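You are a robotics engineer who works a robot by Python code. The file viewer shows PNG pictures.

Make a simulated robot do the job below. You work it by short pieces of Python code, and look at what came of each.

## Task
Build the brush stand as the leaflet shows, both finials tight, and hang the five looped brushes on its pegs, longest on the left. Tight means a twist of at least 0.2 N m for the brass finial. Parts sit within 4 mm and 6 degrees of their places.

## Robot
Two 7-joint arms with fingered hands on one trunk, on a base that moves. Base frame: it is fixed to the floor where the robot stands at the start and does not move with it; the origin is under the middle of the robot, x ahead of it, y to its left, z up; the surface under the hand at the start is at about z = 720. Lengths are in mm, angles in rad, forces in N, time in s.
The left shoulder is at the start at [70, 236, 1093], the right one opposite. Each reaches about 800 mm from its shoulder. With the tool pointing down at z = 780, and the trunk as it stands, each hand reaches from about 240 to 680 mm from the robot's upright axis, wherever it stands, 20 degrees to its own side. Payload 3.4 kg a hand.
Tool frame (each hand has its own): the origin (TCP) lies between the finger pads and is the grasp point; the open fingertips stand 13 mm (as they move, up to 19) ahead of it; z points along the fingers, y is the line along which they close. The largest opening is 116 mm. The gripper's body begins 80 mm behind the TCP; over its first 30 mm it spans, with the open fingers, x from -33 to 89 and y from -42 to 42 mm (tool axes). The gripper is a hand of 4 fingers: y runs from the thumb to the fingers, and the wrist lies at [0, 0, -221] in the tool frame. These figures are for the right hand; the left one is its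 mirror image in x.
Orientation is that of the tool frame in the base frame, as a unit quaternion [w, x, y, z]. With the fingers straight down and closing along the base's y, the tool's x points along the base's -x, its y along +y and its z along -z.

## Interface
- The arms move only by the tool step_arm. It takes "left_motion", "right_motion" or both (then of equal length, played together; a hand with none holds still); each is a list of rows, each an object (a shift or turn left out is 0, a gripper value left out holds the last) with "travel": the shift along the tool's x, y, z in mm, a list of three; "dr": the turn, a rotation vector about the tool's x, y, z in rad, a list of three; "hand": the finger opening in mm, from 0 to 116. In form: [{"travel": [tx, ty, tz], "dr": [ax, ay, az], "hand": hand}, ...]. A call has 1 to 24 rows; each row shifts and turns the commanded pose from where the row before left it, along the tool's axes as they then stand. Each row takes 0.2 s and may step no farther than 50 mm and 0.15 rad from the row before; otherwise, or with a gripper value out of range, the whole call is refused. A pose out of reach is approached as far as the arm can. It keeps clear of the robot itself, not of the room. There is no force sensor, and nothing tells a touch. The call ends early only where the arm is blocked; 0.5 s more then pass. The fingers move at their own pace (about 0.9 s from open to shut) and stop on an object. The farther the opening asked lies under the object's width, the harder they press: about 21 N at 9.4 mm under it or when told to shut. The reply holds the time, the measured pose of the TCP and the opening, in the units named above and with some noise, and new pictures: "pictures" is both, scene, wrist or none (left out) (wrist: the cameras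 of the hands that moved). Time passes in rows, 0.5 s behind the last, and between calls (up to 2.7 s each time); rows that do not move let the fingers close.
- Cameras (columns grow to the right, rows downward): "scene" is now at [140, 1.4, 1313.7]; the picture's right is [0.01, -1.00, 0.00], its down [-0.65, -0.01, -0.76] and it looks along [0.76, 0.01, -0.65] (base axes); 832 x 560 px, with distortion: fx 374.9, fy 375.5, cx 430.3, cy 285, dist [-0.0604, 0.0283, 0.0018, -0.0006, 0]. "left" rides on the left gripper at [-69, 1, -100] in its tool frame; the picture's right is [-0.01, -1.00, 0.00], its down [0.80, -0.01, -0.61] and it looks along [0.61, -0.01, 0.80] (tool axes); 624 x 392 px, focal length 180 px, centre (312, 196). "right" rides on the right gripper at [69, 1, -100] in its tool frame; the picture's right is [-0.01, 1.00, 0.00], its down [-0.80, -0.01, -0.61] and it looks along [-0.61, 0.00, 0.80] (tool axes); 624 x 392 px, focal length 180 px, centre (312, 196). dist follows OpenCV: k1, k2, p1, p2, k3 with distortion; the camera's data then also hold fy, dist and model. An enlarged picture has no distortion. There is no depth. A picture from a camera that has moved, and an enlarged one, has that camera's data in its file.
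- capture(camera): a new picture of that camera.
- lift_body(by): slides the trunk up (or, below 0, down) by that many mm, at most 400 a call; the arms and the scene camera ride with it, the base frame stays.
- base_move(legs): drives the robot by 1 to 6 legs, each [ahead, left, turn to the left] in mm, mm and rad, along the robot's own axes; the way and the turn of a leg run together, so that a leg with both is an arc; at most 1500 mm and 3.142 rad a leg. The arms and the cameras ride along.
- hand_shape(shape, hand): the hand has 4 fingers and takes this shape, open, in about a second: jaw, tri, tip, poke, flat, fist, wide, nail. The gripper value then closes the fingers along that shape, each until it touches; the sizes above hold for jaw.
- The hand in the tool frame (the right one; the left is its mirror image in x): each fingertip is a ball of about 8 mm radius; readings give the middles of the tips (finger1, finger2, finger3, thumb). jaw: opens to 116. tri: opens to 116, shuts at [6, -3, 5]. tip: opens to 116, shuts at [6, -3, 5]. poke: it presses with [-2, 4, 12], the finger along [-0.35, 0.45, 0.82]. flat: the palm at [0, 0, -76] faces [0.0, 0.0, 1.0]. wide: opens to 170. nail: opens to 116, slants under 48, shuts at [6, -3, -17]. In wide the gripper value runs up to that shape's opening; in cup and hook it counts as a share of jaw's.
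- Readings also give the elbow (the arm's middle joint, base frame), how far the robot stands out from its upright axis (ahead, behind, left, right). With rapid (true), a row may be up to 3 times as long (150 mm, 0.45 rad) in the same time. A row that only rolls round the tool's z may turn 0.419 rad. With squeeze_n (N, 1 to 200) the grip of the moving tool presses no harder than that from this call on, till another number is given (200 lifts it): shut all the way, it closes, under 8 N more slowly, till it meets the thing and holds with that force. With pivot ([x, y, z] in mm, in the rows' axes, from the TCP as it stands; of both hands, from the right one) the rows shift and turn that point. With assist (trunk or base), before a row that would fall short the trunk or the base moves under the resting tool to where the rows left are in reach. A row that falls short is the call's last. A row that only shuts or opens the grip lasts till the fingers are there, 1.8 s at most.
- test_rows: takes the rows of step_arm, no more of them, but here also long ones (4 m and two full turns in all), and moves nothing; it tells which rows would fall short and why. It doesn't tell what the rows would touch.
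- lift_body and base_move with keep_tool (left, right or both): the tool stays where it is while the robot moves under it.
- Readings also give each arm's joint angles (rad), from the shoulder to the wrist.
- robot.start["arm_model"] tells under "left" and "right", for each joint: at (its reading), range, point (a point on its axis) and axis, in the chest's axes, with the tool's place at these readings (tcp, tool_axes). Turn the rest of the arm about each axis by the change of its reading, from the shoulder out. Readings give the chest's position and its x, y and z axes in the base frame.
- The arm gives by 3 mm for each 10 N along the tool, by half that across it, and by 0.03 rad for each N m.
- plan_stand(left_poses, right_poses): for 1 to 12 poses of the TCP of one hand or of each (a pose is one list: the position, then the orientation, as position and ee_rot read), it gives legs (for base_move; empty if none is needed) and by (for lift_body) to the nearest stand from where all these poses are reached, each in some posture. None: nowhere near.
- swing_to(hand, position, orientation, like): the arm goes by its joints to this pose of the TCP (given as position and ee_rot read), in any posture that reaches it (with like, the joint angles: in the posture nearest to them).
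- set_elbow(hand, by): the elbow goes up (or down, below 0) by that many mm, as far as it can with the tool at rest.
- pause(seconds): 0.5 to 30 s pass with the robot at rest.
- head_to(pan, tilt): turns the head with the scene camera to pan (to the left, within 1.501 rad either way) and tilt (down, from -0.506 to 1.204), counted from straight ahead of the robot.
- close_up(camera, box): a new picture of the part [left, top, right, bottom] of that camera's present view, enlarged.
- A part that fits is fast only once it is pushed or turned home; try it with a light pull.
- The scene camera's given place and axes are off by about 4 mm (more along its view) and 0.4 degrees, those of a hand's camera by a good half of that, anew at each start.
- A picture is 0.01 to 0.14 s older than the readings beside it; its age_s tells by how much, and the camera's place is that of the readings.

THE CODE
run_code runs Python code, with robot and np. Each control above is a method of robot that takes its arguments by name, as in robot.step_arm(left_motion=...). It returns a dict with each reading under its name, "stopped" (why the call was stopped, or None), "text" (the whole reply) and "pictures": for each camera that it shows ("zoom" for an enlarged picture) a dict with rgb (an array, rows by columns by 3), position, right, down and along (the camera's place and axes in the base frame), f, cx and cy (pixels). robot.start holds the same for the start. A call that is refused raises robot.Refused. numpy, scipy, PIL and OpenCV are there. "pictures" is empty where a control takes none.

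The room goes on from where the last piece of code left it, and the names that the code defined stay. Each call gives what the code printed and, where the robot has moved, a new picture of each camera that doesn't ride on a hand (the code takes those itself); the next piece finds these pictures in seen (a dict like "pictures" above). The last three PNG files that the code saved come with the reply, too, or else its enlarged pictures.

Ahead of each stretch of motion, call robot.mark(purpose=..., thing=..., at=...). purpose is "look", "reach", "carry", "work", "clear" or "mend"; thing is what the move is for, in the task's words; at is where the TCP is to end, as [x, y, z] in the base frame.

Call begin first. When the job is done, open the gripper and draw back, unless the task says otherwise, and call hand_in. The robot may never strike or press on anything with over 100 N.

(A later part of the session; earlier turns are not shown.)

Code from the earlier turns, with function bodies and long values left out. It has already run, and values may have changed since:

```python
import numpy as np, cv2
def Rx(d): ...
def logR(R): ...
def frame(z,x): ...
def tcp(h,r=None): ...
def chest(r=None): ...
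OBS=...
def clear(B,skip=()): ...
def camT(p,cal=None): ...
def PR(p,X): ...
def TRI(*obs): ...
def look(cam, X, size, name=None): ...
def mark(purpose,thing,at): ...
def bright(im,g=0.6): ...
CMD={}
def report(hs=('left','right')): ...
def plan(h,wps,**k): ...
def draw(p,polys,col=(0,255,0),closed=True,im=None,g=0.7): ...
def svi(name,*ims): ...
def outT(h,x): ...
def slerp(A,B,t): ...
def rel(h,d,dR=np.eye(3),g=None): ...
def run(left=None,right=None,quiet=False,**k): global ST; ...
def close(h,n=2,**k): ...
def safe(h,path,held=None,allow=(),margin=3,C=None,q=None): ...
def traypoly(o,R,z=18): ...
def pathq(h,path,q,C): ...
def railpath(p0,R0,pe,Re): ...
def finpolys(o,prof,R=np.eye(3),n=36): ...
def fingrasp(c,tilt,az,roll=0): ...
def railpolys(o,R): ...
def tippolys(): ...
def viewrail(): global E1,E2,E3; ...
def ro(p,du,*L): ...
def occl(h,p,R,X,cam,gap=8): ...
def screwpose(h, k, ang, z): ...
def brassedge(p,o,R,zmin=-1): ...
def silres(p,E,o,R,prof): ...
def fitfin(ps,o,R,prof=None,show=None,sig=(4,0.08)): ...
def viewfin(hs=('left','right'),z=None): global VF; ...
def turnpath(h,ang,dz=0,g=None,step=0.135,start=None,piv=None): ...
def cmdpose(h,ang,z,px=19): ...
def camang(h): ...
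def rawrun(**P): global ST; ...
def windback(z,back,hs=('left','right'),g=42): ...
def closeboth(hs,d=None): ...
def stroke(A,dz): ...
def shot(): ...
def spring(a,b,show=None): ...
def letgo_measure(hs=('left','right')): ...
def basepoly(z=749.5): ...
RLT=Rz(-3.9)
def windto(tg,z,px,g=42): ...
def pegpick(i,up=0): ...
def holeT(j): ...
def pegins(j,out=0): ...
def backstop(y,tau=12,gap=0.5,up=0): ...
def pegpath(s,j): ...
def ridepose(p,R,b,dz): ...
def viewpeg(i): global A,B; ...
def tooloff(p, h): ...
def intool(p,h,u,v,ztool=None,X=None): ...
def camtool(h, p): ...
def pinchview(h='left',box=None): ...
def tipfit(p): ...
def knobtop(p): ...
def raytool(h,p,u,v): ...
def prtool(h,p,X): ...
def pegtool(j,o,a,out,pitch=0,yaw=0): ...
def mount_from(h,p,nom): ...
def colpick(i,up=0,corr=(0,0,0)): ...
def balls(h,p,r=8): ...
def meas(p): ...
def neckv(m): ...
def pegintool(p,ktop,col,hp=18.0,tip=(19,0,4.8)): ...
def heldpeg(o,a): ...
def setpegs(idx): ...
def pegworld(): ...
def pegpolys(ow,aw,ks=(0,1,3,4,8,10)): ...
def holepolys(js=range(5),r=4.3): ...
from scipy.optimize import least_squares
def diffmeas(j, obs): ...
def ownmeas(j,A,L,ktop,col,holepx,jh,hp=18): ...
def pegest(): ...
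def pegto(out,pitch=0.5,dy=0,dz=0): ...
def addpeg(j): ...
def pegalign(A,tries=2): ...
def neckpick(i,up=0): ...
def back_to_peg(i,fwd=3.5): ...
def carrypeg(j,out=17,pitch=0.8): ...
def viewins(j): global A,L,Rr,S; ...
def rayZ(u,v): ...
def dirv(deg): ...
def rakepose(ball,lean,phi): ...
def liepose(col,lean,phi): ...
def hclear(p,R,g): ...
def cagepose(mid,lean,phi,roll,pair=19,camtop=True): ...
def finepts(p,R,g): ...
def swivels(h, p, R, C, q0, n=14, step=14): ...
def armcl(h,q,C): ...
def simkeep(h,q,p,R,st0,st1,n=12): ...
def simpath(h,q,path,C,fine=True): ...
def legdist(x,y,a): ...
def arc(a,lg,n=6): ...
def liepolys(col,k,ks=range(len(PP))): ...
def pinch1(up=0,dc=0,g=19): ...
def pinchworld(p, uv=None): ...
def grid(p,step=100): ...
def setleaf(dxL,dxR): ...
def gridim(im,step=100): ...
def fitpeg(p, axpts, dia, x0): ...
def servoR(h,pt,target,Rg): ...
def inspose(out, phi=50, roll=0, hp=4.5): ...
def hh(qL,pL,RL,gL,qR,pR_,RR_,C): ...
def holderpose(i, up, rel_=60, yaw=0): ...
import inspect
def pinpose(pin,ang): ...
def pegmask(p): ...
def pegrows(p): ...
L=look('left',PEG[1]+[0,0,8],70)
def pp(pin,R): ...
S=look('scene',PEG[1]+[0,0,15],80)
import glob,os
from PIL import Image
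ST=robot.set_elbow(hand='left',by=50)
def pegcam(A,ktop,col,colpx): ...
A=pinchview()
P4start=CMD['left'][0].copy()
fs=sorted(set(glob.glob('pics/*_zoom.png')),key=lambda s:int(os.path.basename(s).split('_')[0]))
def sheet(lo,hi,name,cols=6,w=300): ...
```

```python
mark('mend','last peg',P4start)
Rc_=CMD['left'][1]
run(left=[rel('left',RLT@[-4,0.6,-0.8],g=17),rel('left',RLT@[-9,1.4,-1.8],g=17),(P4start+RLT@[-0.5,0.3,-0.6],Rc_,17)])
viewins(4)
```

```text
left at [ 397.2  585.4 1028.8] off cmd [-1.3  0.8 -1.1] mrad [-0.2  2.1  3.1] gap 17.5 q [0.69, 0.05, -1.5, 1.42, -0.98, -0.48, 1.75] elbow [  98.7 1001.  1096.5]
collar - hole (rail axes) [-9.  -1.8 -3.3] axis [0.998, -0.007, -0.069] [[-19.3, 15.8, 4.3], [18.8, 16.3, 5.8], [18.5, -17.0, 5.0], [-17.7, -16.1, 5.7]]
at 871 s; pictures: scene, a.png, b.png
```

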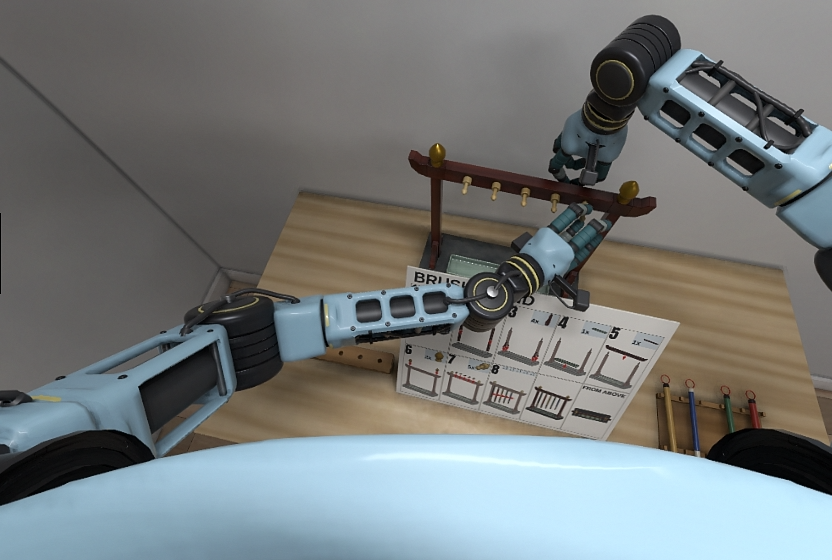

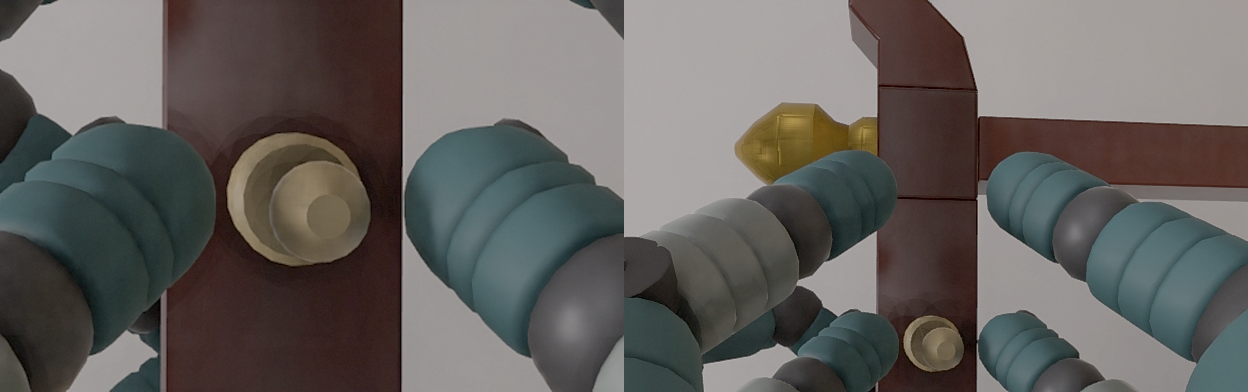

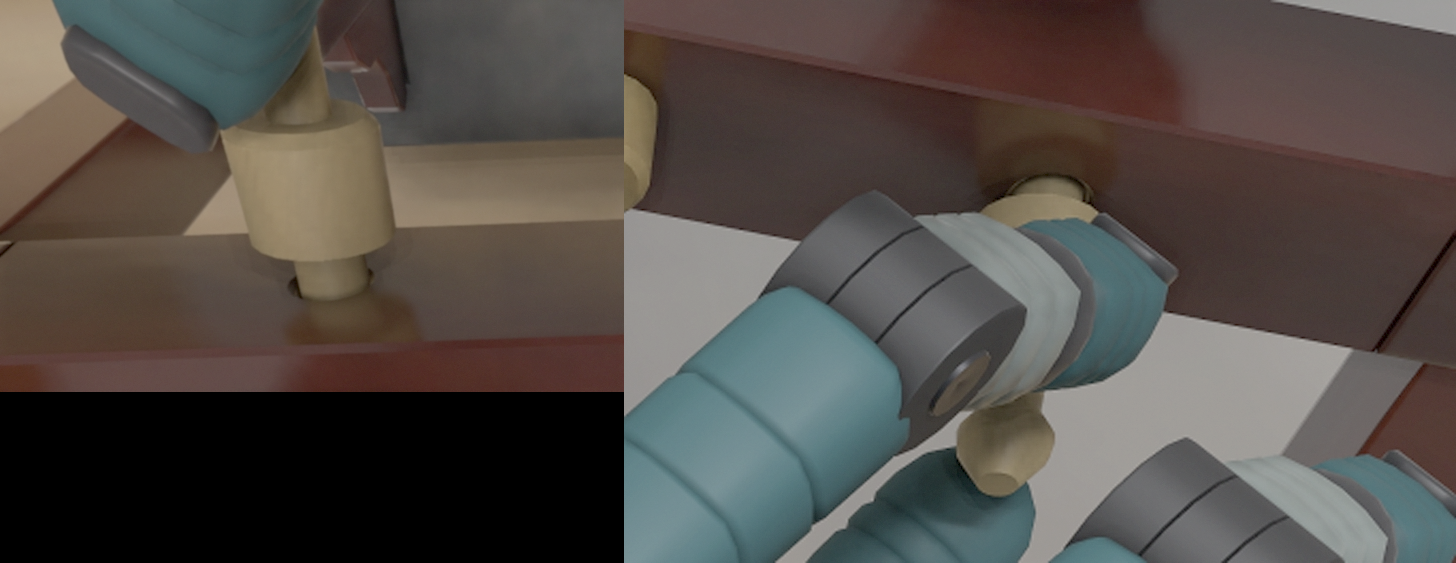

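```python
print(pegcam(A,(329,215),(294,199),133))
def showpeg(n):
    return bright(np.array(Image.open('pics/%d_zoom.png'%n).convert('RGB')),0.6)
svi('a.png',showpeg(1660),showpeg(1669));svi('b.png',showpeg(1679),showpeg(1619))
```

```text
{'collar_top': array([ 9.8, -0.2,  1. ]), 'axis': [0.998, -0.024, 0.056], 'neck': array([0.3, 0.1, 0.4]), 'pivot': array([27.7, -0.6,  2. ])}
at 871 s; pictures: a.png, b.png
```

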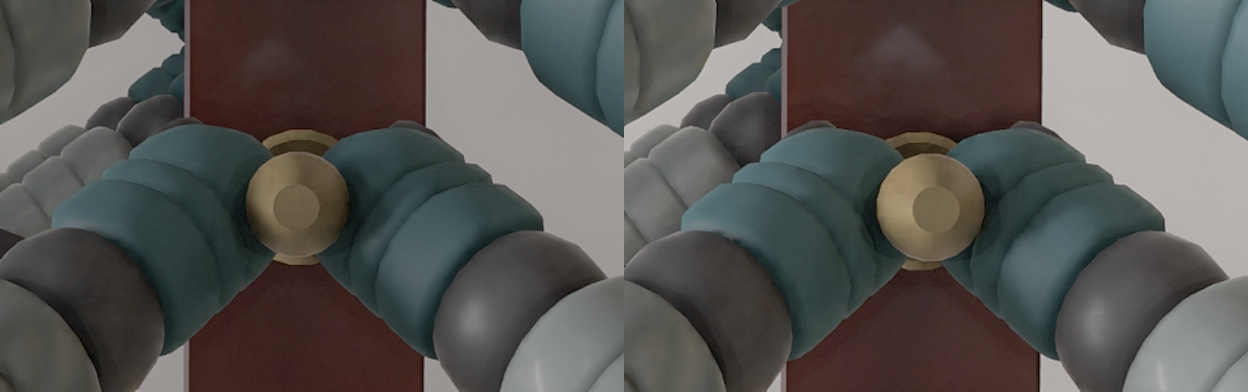

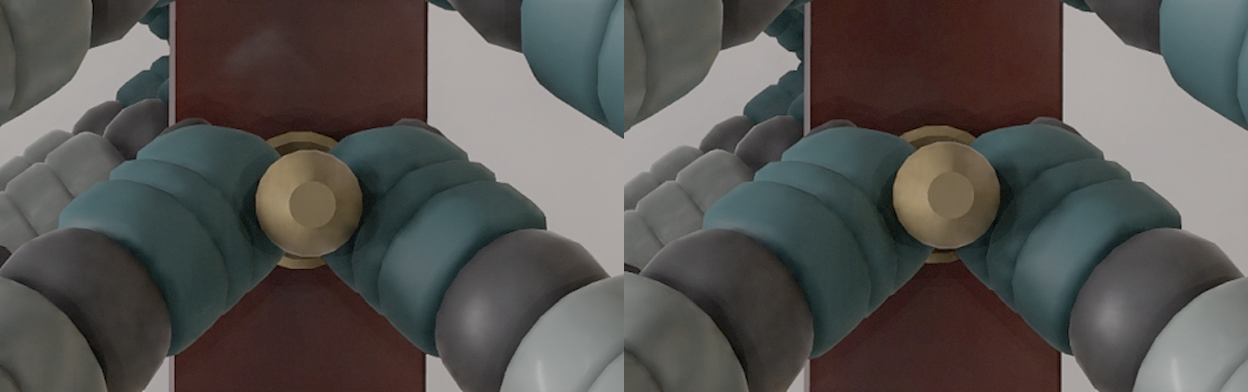

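```python
S0_=CMD['left'][0].copy()
mark('mend','last peg',S0_+RLT@[0,-0.6,10.5])
run(left=[(S0_+RLT@np.array(d_),Rc_,17) for d_ in([0,0.6,4],[0,0.8,7],[0,0.1,9],[0,-0.6,10.5])])
viewins(4)
```

```text
left at [ 396.9  584.8 1039.6] off cmd [-1.5  0.8 -0.8] mrad [-1.4  2.8  1.7] gap 17.6 q [0.7, 0.05, -1.51, 1.45, -0.92, -0.49, 1.7] elbow [ 101.3 1005.  1101.2]
collar - hole (rail axes) [-9.3 -2.5  7.4] axis [0.998, -0.008, -0.069] [[-19.3, 15.8, 4.3], [18.8, 16.3, 5.8], [18.6, -18.1, 5.3], [-17.7, -16.1, 5.7]]
at 873 s; pictures: scene, a.png, b.png
```

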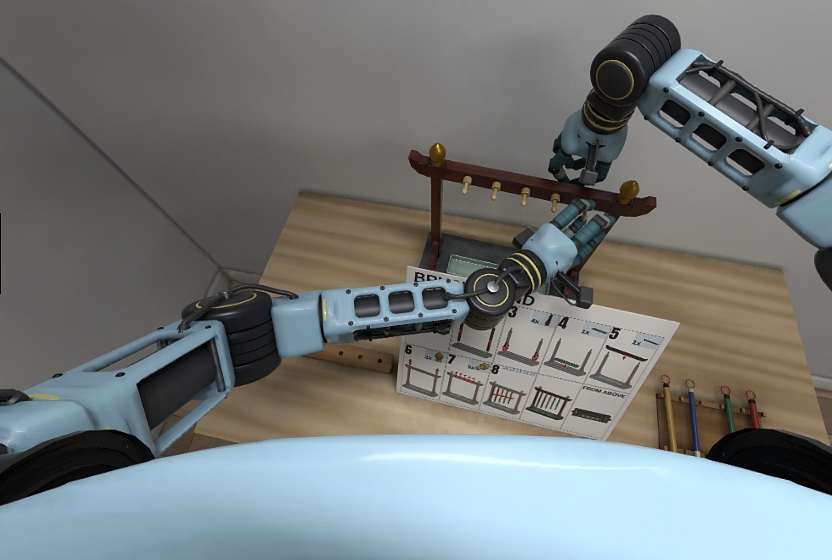

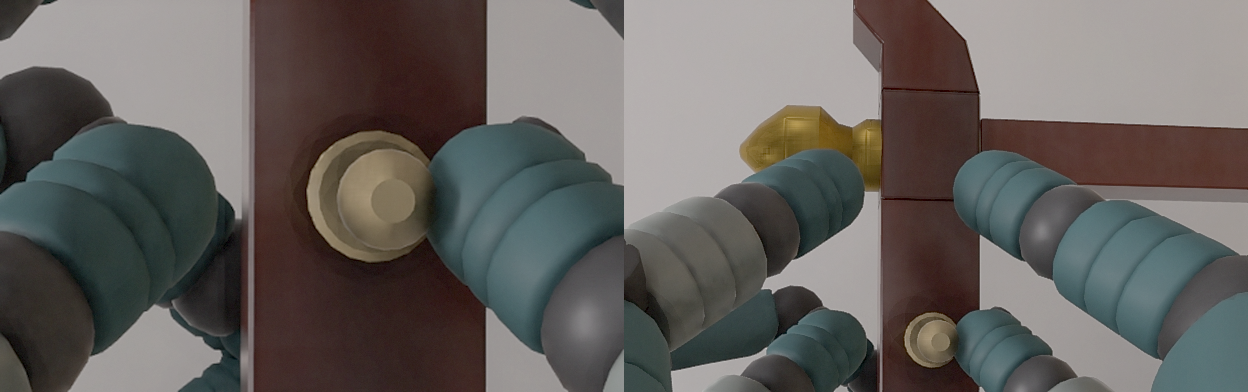

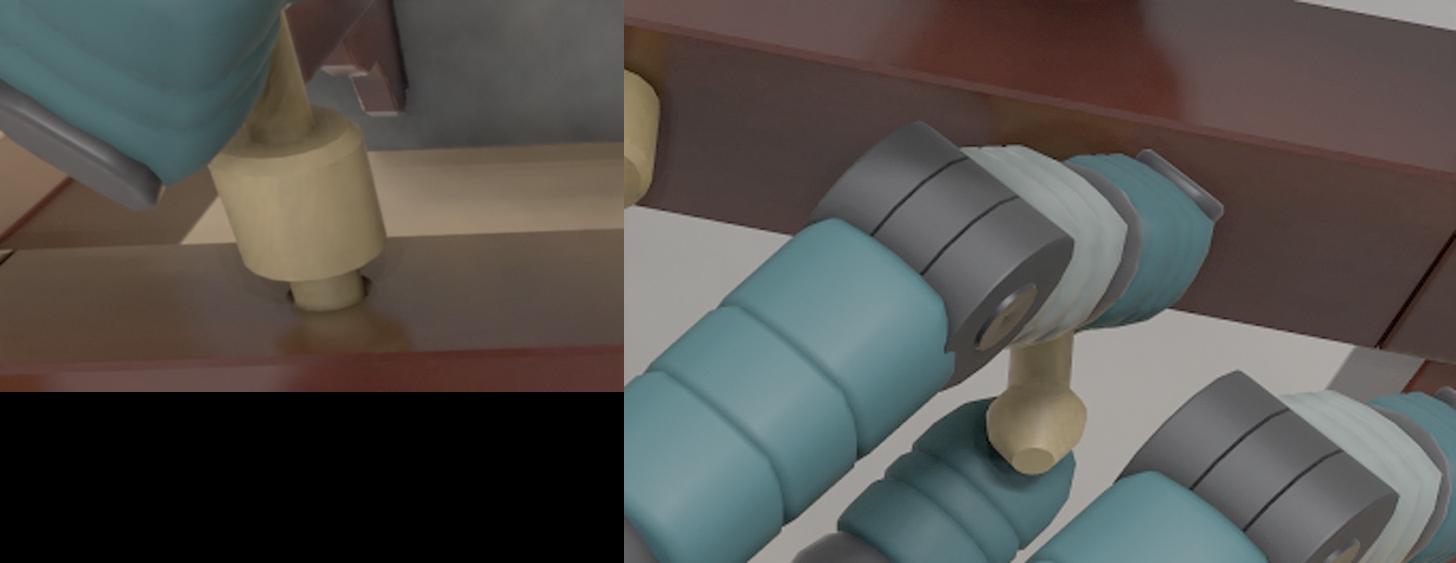

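```python
run(left=[rel('left',RLT@np.array(d_)) for d_ in([0,-0.1,-3.5],[0.3,-0.3,-7.3])])
A=pinchview();svi('a.png',bright(A['rgb'],0.6))
```

```text
left at [ 397.1  584.3 1033.1] off cmd [-1.6  0.6  0. ] mrad [-4.2  1.2  0.4] gap 17.0 q [0.69, 0.05, -1.5, 1.43, -0.96, -0.48, 1.73] elbow [  96.1 1003.3 1096. ]
at 874 s; pictures: scene, a.png
```

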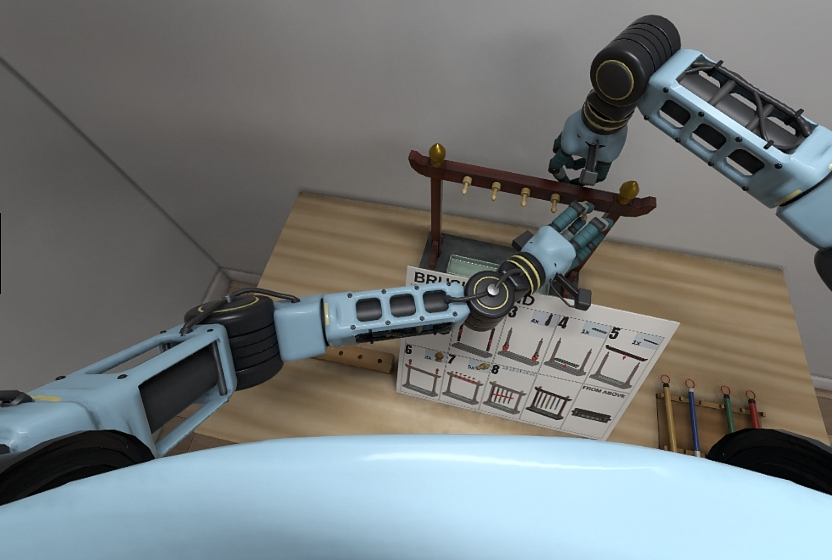

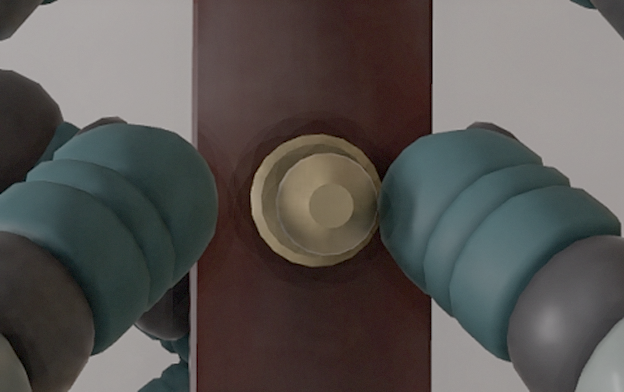

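```python
mark('work','last peg',CMD['left'][0]+RLT@[13,0,0])
close('left',n=1,squeeze_n=8)
A=pinchview();a1=bright(A['rgb'],0.6)
P4start=CMD['left'][0].copy()
run(left=[rel('left',RLT@np.array([6,0.2,0])*u) for u in(0.5,1)],squeeze_n=8)
A=pinchview();Rr=look('right',holeT(4)-[7,0,0],60);svi('a.png',a1,bright(A['rgb'],0.6));svi('b.png',bright(Rr['rgb'],0.6))
```

```text
left at [ 397.3  584.2 1033.2] off cmd [-1.4  0.6  0.1] mrad [-1.8 -0.3  0.3] gap 2.8 q [0.69, 0.05, -1.5, 1.43, -0.96, -0.48, 1.73] elbow [  96.1 1003.3 1096. ]
left at [ 401.4  583.8 1032.2] off cmd [-3.3  0.3 -0.9] mrad [-1.8 -0.3  0.3] gap 2.8 q [0.71, 0.04, -1.51, 1.41, -0.96, -0.48, 1.76] elbow [ 104.3  999.1 1101.1]
at 877 s; pictures: scene, a.png, b.png
```

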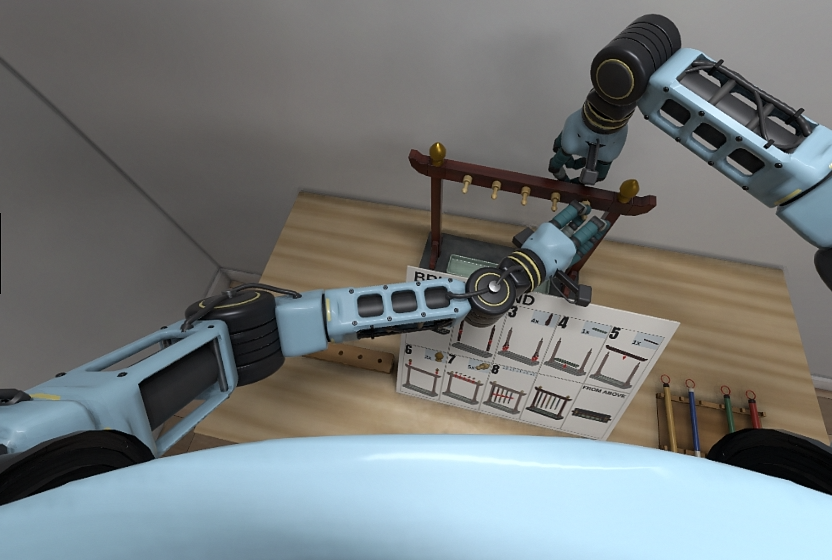

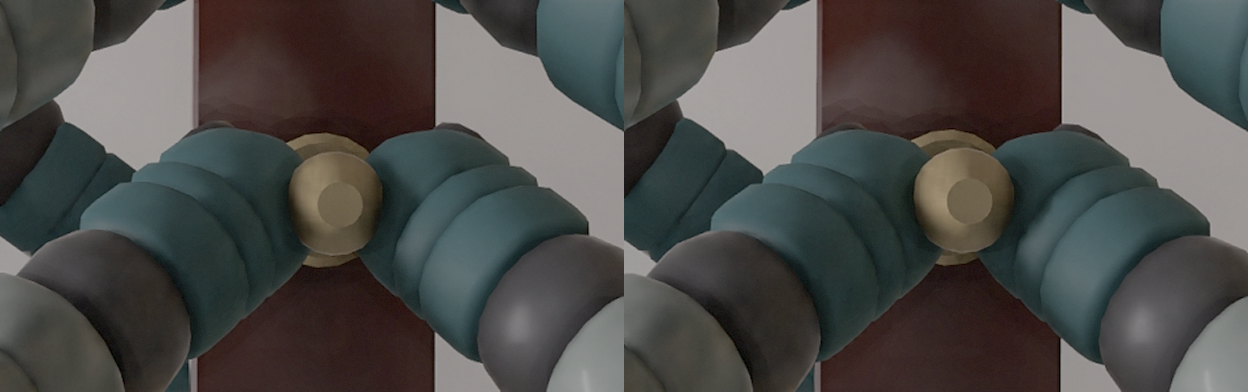

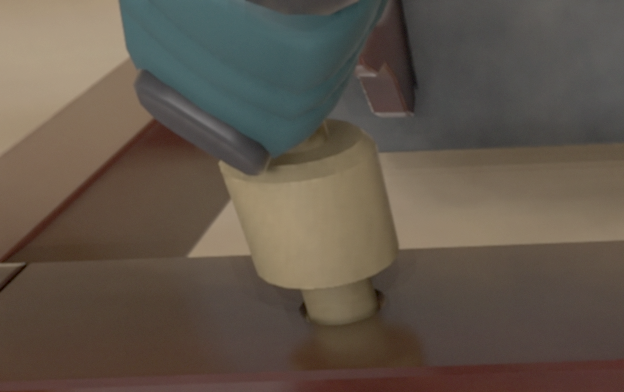

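```python
run(left=[rel('left',RLT@np.array([7,-0.2,1.4])*u) for u in(0.33,0.66,1)],squeeze_n=8)
viewins(4);report(['right'])
```

```text
left at [ 408.8  584.6 1033.3] off cmd [-2.9  1.8 -1.2] mrad [-1.4  2.8  1.7] gap 2.8 q [0.72, 0.03, -1.5, 1.38, -0.96, -0.46, 1.76] elbow [ 106.5  997.3 1102.2]
collar - hole (rail axes) [ 2.6 -1.9  1.1] axis [0.998, -0.008, -0.069] [[-18.3, 6.4, 3.2], [18.8, 5.3, 2.9], [18.9, -9.5, 2.7], [-16.6, -4.6, 2.9]]
right at [ 491.9  617.1 1038.9] off cmd [ 0.4  0.1 -0.6] mrad [-1.2  0.7 -0.8] gap 0.2 q [1.16, 0.79, -1.18, 1.62, 1.1, -1.56, -0.54] elbow [ 246.4  387.7 1231.4]
at 882 s; pictures: scene, a.png, b.png
```

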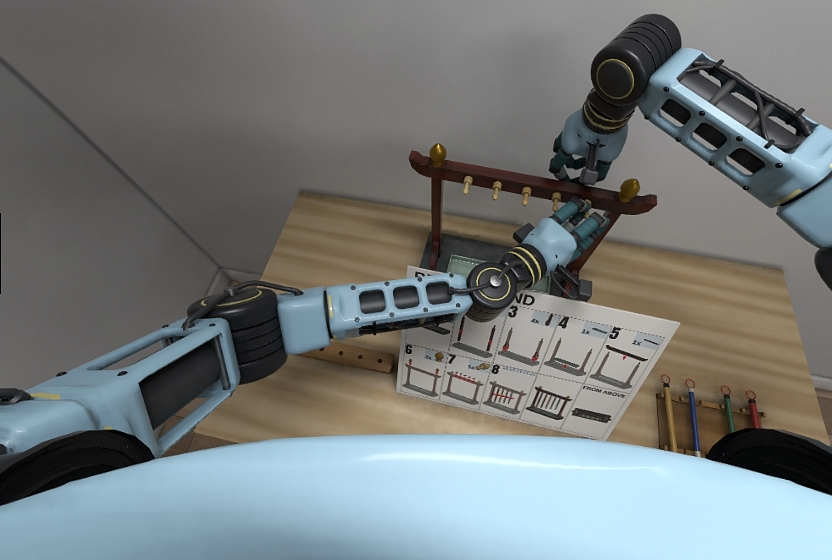

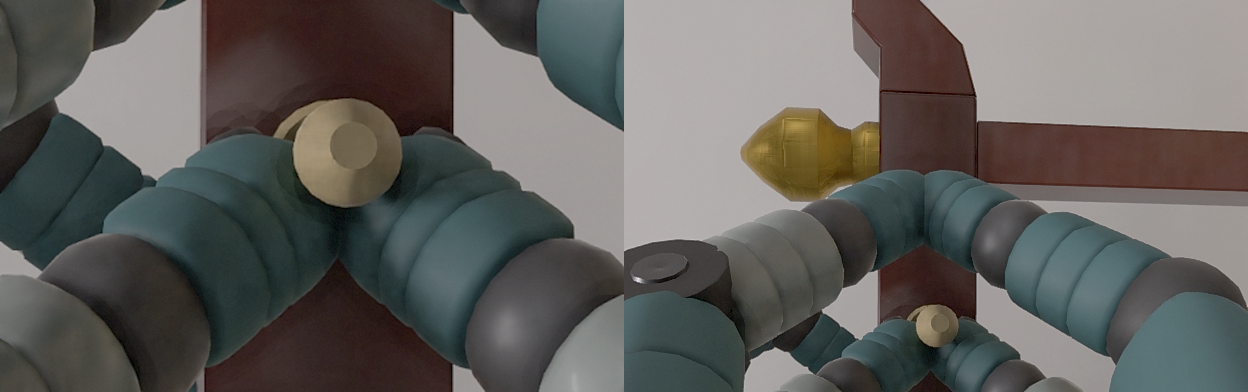

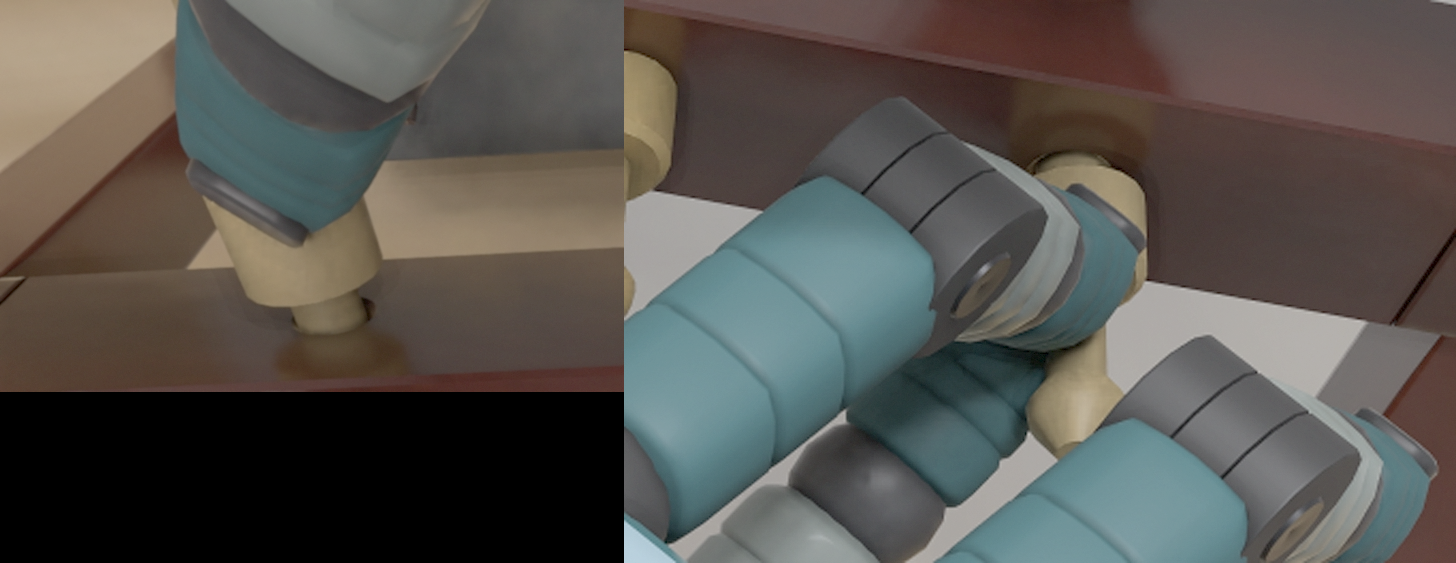

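```python
mark('mend','last peg',P4start)
run(left=[rel('left',RLT@[-4,0,-0.4],g=17),rel('left',RLT@[-9,-1.0,-1],g=17),(P4start+RLT@[-0.5,-2.0,-0.3],Rc_,17)])
viewins(4)
S9=look('scene',holeT(3)-[12,0,0],200)
```

```text
left at [ 396.4  582.6 1032.4] off cmd [-1.7  0.9 -0.4] mrad [ 0.8  1.3 -1.2] gap 16.8 q [0.7, 0.04, -1.51, 1.42, -0.96, -0.48, 1.74] elbow [ 100.9  999.2 1097. ]
collar - hole (rail axes) [-9.6 -4.9  0.3] axis [0.998, -0.011, -0.068] [[-18.7, 17.0, 4.5], [19.1, 16.7, 5.1], [18.8, -17.1, 4.8], [-17.8, -15.8, 5.1]]
at 884 s; pictures: scene, a.png, b.png
```

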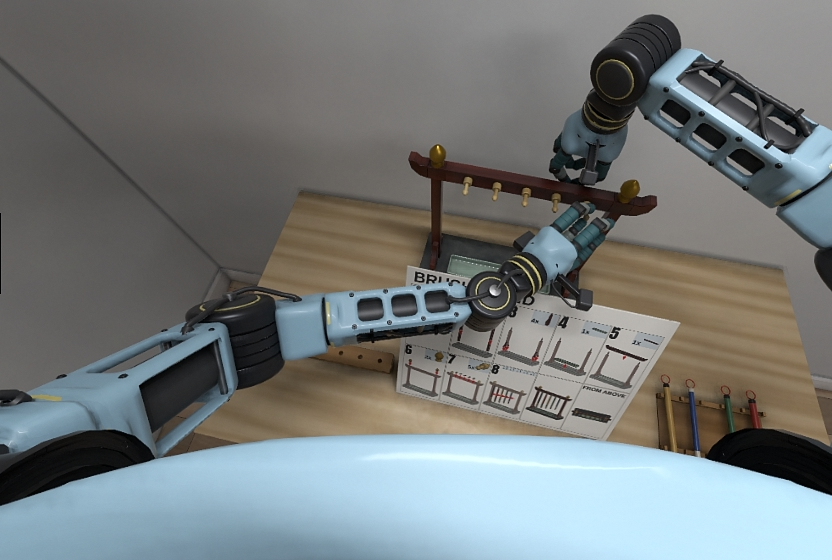

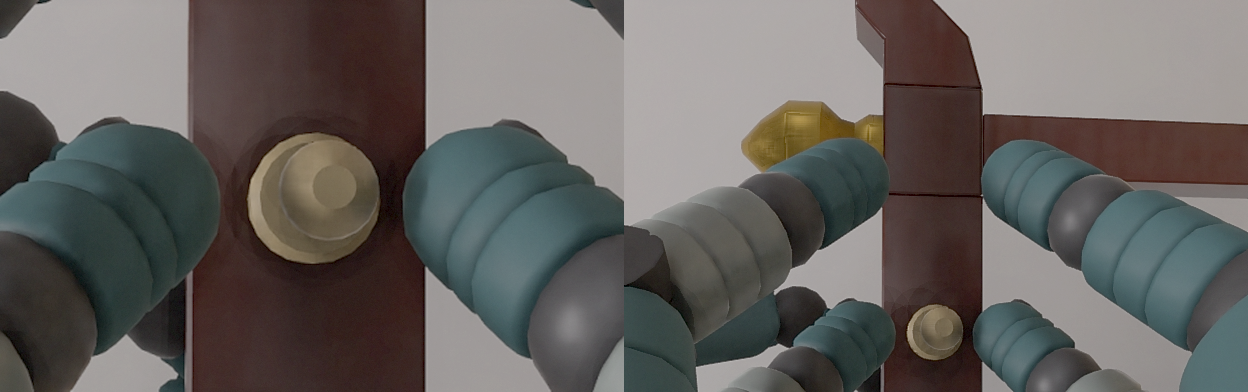

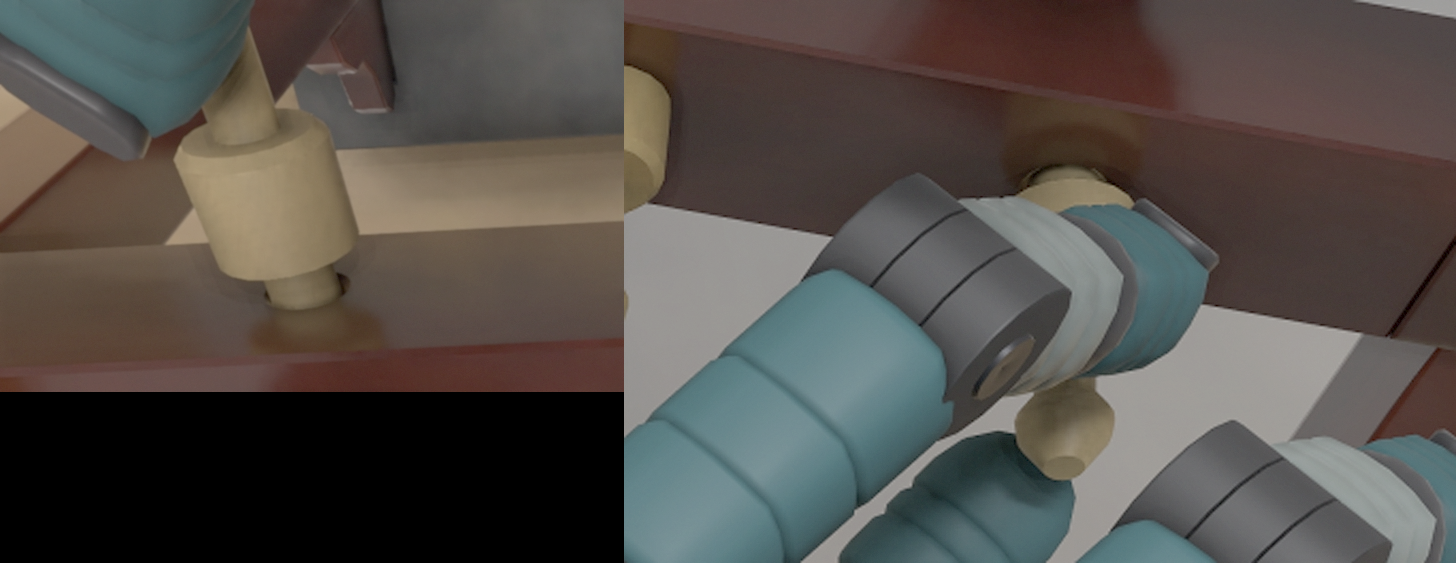

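```python
pc=pegcam(A,(335,186),(313,198),133);print(pc)
pin=outT('left',np.array([19,0,4.5]));ax=np.array(pc['axis'])
ktip=pin+RLT@(pc['collar_top']-24.5*ax);kal=pin+RLT@(pc['pivot']-42.5*np.array([1,0,0]))
off=tcp('left')[0]-CMD['left'][0]
print('tip',ktip,'aligned tip',kal,RLT.T@(kal-ktip),RLT.T@(ktip-holeT(4)),off)
def sidepose(ball,yaw=24,roll=16,g=16):
    R=RLT@Rx(roll)@frame([np.sin(np.radians(yaw)),-np.cos(np.radians(yaw)),0],[1,0,0])
    return np.array(ball,float)-R@[19,g/2+8,4.7],R
Bp=sidepose(ktip-off-RLT[:,0]*12.5);print(Bp,np.degrees(logR(Bp[1]@Rc_.T)))
OBS['pegin4']=(holeT(4)-RLT[:,0]*19,RLT,[19.5,5,5])
w=[rel('left',RLT@[-22,0,0]),(CMD['left'][0]*0.4+Bp[0]*0.6+RLT@[-20,0,0],slerp(Rc_,Bp[1],0.6),16),(*Bp,16)]
path=plan('left',w,v=12,w=0.1,blend=6)
q=safe('left',path,allow=('hand-pegin4',),margin=3)
print([round(clear(finepts(*x))['pegin4'],1) for x in path])
push=[(Bp[0]+RLT@[x,0,0],Bp[1],16) for x in(8,16,24)]
q=safe('left',push,allow=('hand-pegin4',),margin=-20,q=q)
print(hh(q,*push[-1],np.array(ST['right_joint angles']),*CMD['right'],chest()))
```

```text
{'collar_top': array([ 9.6, -0.3, -1. ]), 'axis': [0.997, 0.075, -0.002], 'neck': array([ 0.2, -1. , -1. ]), 'pivot': array([27.6,  1.1, -1.1])}
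tip [ 397.3  592.8 1030.4] aligned tip [ 397.4  596.  1030.4] [-0.1  3.2 -0.1] [-43.4  -4.6   3.7] [-1.7  0.9 -0.4]
(array([ 367.4,  595.3, 1014.5]), array([[ 0.9, -0. ,  0.3],
       [ 0.3, -0.3, -0.9],
       [ 0.1,  1. , -0.3]])) [ 14.6  -0.7 -29.3]
left 9 rows; ik err 0.2 q [0.99, 0.19, -1.64, 1.43, -0.77, 0.08, 1.65] q2max 0.2 elbow [ 142.6 1047.6 1156.5] {'hand-leaf': (8, 3), 'hand-railon': (24, 0), 'hand-pegin2': (34, 8), 'hand-pegin3': (33, 0), 'hand-pegin4': (-2, 0), 'arm-leaf': (23, 7)}
[-1.9, 1.6, 8.3, 11.6, 13.8, 15.1, 11.2, 8.6, 7.5]
left 3 rows; ik err 0.2 q [0.97, 0.13, -1.57, 1.3, -0.77, 0.17, 1.62] q2max 0.17 elbow [ 143.8 1032.4 1152.2] {'hand-leaf': (26, 0), 'hand-railon': (22, 2), 'hand-pegin1': (27, 2), 'hand-pegin2': (12, 2), 'hand-pegin3': (23, 2), 'hand-pegin4': (-8, 1), 'arm-leaf': (25, 0)}
(39, [395.0, 625.0, 1066.0, 12.0], [391.0, 627.0, 1134.0, 17.0])
at 884 s; pictures: none, as the robot has not moved
```

```python
for yaw,roll in((24,35),(22,45),(20,55)):
    Bp=sidepose(ktip-off-RLT[:,0]*12.5,yaw,roll);print(yaw,roll,Bp[0])
    w=[rel('left',RLT@[-21,0,1]),(CMD['left'][0]*0.45+Bp[0]*0.55+RLT@[-20,0,3],slerp(Rc_,Bp[1],0.6),16),(*Bp,16)]
    path=plan('left',w,v=12,w=0.1,blend=6)
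    try:
        q=safe('left',path,allow=('hand-pegin4',),margin=3)
        push=[(Bp[0]+RLT@[x,0,0],Bp[1],16) for x in(8,16,24)]
        q=safe('left',push,allow=('hand-pegin4',),margin=-20,q=q)
        print(hh(q,*push[-1],np.array(ST['right_joint angles']),*CMD['right'],chest()))
    except AssertionError as e: print(e)
```

```text
24 35 [ 367.7  600.5 1015.8]
left 11 rows; ik err 0.2 q [1.56, 0.02, -2.12, 1.53, 0.06, -0.15, 1.33] q2max 0.16 elbow [ 195.9 1015.1 1290.1] {'hand-leaf': (11, 1), 'hand-railon': (24, 0), 'hand-pegin3': (25, 10), 'hand-pegin4': (-2, 0)}
left 3 rows; ik err 0.2 q [1.56, -0.02, -2.13, 1.42, 0.08, -0.07, 1.33] q2max 0.01 elbow [ 197.1 1004.2 1289.3] {'hand-railon': (22, 2), 'hand-pegin2': (17, 2), 'hand-pegin3': (9, 2), 'hand-pegin4': (-8, 1)}
(24, [384.0, 637.0, 1082.0, 12.0], [391.0, 627.0, 1134.0, 17.0])
22 45 [ 367.8  603.5 1017.6]
left 13 rows; ik err 0.2 q [1.81, -0.15, -2.29, 1.52, 0.44, -0.1, 1.22] q2max 0.15 elbow [ 195.   969.9 1353.2] {'hand-leaf': (10, 1), 'hand-railon': (24, 0), 'hand-pegin2': (33, 12), 'hand-pegin3': (21, 12), 'hand-pegin4': (-2, 0)}
left 3 rows; ik err 0.2 q [1.81, -0.21, -2.33, 1.4, 0.46, -0.01, 1.23] q2max 0 elbow [ 194.5  956.5 1351.7] {'hand-railon': (22, 2), 'hand-pegin2': (16, 2), 'hand-pegin3': (1, 2), 'hand-pegin4': (-8, 1)}
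(11, [370.0, 657.0, 1099.0, 22.0], [391.0, 627.0, 1134.0, 17.0])
20 55 [ 367.9  606.1 1019.9]
left 14 rows; ik err 0.2 q [2.06, -0.4, -2.46, 1.47, 0.41, 0.05, 1.56] q2max 0.14 elbow [ 170.1  903.5 1404.7] {'hand-leaf': (11, 1), 'hand-railon': (24, 0), 'hand-pegin2': (31, 13), 'hand-pegin3': (18, 13), 'hand-pegin4': (-2, 0)}
left 3 rows; ik err 0.2 q [2.0, -0.4, -2.47, 1.35, 0.05, 0.12, 1.87] q2max 0 elbow [ 175.8  904.9 1389.8] {'hand-railon': (22, 2), 'hand-pegin2': (16, 2), 'hand-pegin3': (-2, 2), 'hand-pegin4': (-8, 2)}
(-4, [372.0, 645.0, 1110.0, 22.0], [391.0, 627.0, 1134.0, 17.0])
at 884 s; pictures: none, as the robot has not moved
```

```python
Bp=sidepose(ktip-off-RLT[:,0]*12.5+RLT@[0,0.7,0],24,22)
w=[rel('left',RLT@[-21,0,1.5]),(CMD['left'][0]*0.45+Bp[0]*0.55+RLT@[-20,0,4],slerp(Rc_,Bp[1],0.6),16),(*Bp,16)]
path=plan('left',w,v=12,w=0.1,blend=6)
q=safe('left',path,allow=('hand-pegin4',),margin=3)
mark('reach','last peg',Bp[0])
run(left=path)
def viewtip():
    global L,Rr,S
    L=look('left',ktip+RLT@[6,0,0],60);Rr=look('right',ktip+RLT@[14,0,0],95);S=look('scene',ktip+RLT@[12,0,0],80)
    print(ST['left_fingertips'])
    svi('a.png',bright(L['rgb'],0.6),bright(Rr['rgb'],0.6));svi('b.png',bright(S['rgb'],0.6))
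viewtip()
```

```text
left 10 rows; ik err 0.2 q [1.21, 0.16, -1.85, 1.47, -0.46, -0.03, 1.54] q2max 0.19 elbow [ 169.4 1046.5 1204.6] {'hand-leaf': (11, 1), 'hand-railon': (24, 0), 'hand-pegin3': (32, 9), 'hand-pegin4': (-3, 0)}
left at [ 366.1  598.9 1013.3] off cmd [-1.5  1.2 -1.4] mrad [-3.6  3.5 -0.4] gap 16.6 q [1.21, 0.17, -1.85, 1.49, -0.44, -0.05, 1.52] elbow [ 167.5 1053.6 1202.8]
[[-18.7, 17.0, 4.5], [19.0, 16.9, 4.7], [18.8, -16.0, 5.7], [-17.8, -15.8, 5.1]]
at 887 s; pictures: scene, a.png, b.png
```

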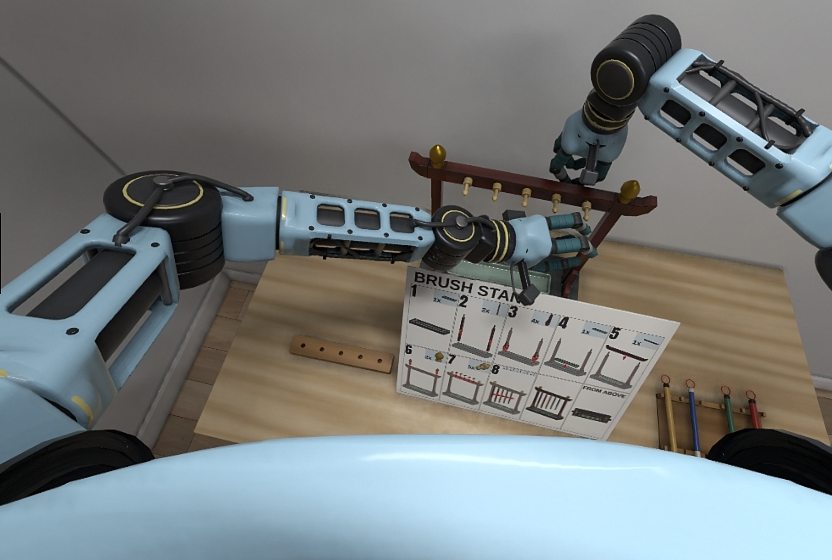

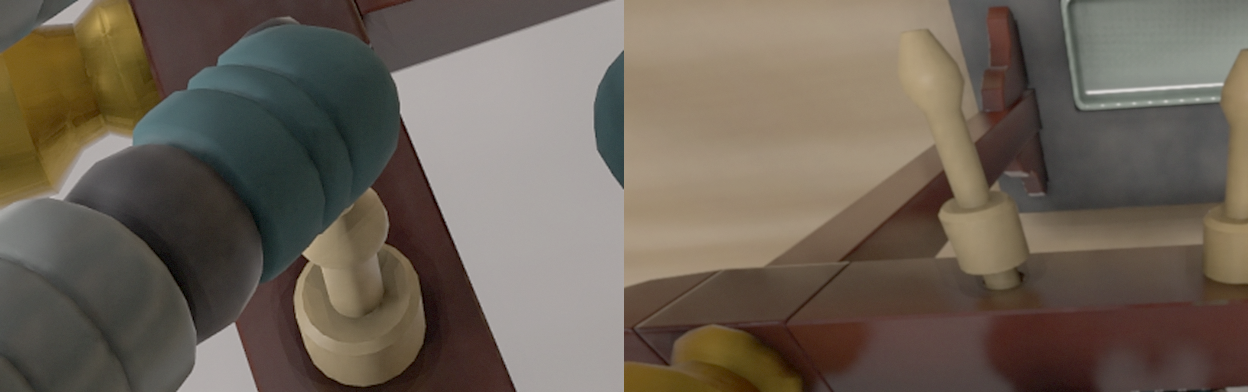

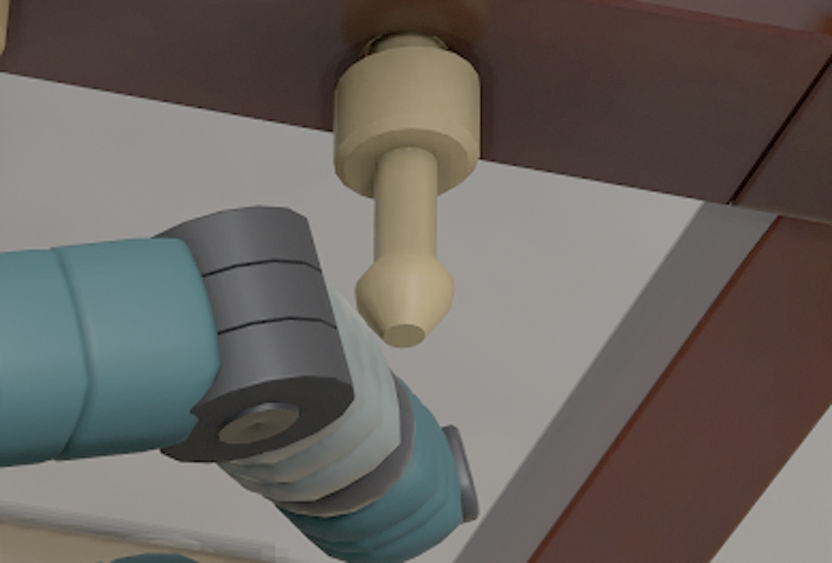

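```python
Rr=look('right',ktip+RLT@[0,0,0],95)
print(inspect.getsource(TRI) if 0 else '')
bw=outT('left',np.array([19,16.6,4.7]));print('ball by readings',bw,RLT.T@(bw-ktip))
for nm,p in(('L',L),('R',Rr),('S',S)): print(nm,PR(p,np.array([bw,ktip,holeT(4)])).round(0).tolist())
svi('a.png',bright(Rr['rgb'],0.6))
```

```text
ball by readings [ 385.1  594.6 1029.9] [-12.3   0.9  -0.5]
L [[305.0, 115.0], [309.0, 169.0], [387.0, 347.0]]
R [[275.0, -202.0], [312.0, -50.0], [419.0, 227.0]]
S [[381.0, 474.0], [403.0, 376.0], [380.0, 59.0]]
at 890 s; pictures: a.png
```

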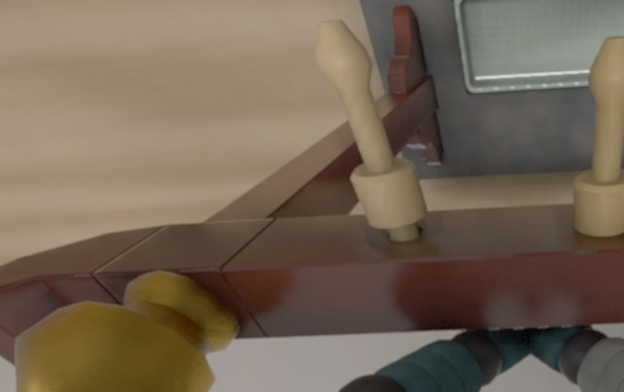

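```python
def rel3(obs,X0):
    # obs: (picture, px of the reference (the ball), px of the target); returns target - reference in rail axes
    def res(d):
        r=[]
        for p,ur,ut in obs:
            sc=p['f']/np.linalg.norm(camT(p)[0]-X0);b=np.array(ur)-PR(p,X0[None])[0]
            r+=list((PR(p,(X0+RLT@d)[None])[0]+b-np.array(ut))/sc)
        return r
    s=least_squares(res,[10,0,0]);return s.x,np.round(s.fun,2)
print('tip',rel3([(L,(310,115),(341,201)),(S,(382,480),(404,335))],bw))
print('collar face',rel3([(L,(310,115),(358,298)),(S,(382,480),(406,166))],bw))
Lb=look('left',bw,40);Sb=look('scene',bw+[5,0,0],50)
ia=draw(Lb,balls('left',Lb)) if 0 else None
svi('a.png',bright(Lb['rgb'],0.6),bright(Sb['rgb'],0.6));print(PR(Lb,bw[None]),PR(Sb,bw[None]),Lb['f']/np.linalg.norm(camT(Lb)[0]-bw),Sb['f']/np.linalg.norm(camT(Sb)[0]-bw))
```

```text
tip (array([19.8, -0.7, -1.3]), array([-0.1, -0.4, -0.3, -0.2]))
collar face (array([40.9,  1.2, -0.7]), array([-0.2, -0.6, -0.4, -0.3]))
[[314.4 199.4]] [[415.1 320.9]] 15.372477421211814 9.138845235084045
at 892 s; pictures: a.png
```

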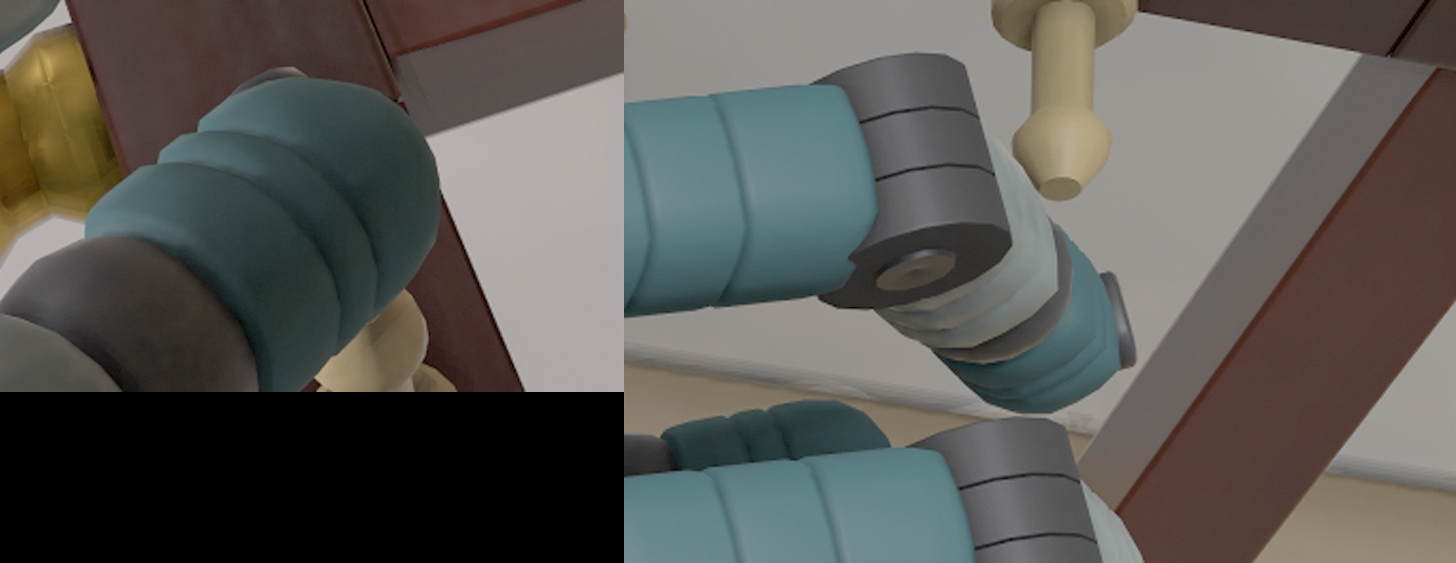

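```python
d,res=rel3([(L,(310,115),(341,201)),(Sb,(421,339),(437,189))],bw);print(d,res)
mark('reach','last peg',CMD['left'][0]+RLT@[10,0,-1])
mv=np.array([d[0]-10.5,d[1]+0.7,d[2]])
run(left=[rel('left',RLT@mv*u) for u in(0.55,1)])
def viewtip():
    global L,S,bw
    bw=outT('left',np.array([19,16.6,4.7]))
    L=look('left',bw+RLT@[14,0,0],55);S=look('scene',bw+RLT@[20,0,0],95)
    print(ST['left_fingertips'],'ball',PR(L,bw[None]).round(),PR(S,bw[None]).round(),[round(p['f']/np.linalg.norm(camT(p)[0]-bw),2) for p in(L,S)])
    Rr=look('right',holeT(4)-[16,0,0],95)
    svi('a.png',bright(L['rgb'],0.6),bright(Rr['rgb'],0.6));svi('b.png',bright(S['rgb'],0.6))
viewtip()
```

```text
[20.  -0.3 -1.2] [-0. -0. -0. -0.]
left at [ 375.7  599.5 1012.7] off cmd [-1.4  2.1 -0.8] mrad [-2.3  4.6 -0.7] gap 16.6 q [1.2, 0.15, -1.84, 1.45, -0.44, -0.02, 1.51] elbow [ 167.3 1044.7 1201.4]
[[-18.7, 17.0, 4.5], [19.0, 16.9, 4.7], [18.8, -16.0, 5.7], [-17.8, -15.8, 5.1]] ball [[296. 125.]] [[399. 418.]] [np.float64(12.38), np.float64(7.9)]
at 894 s; pictures: scene, a.png, b.png
```

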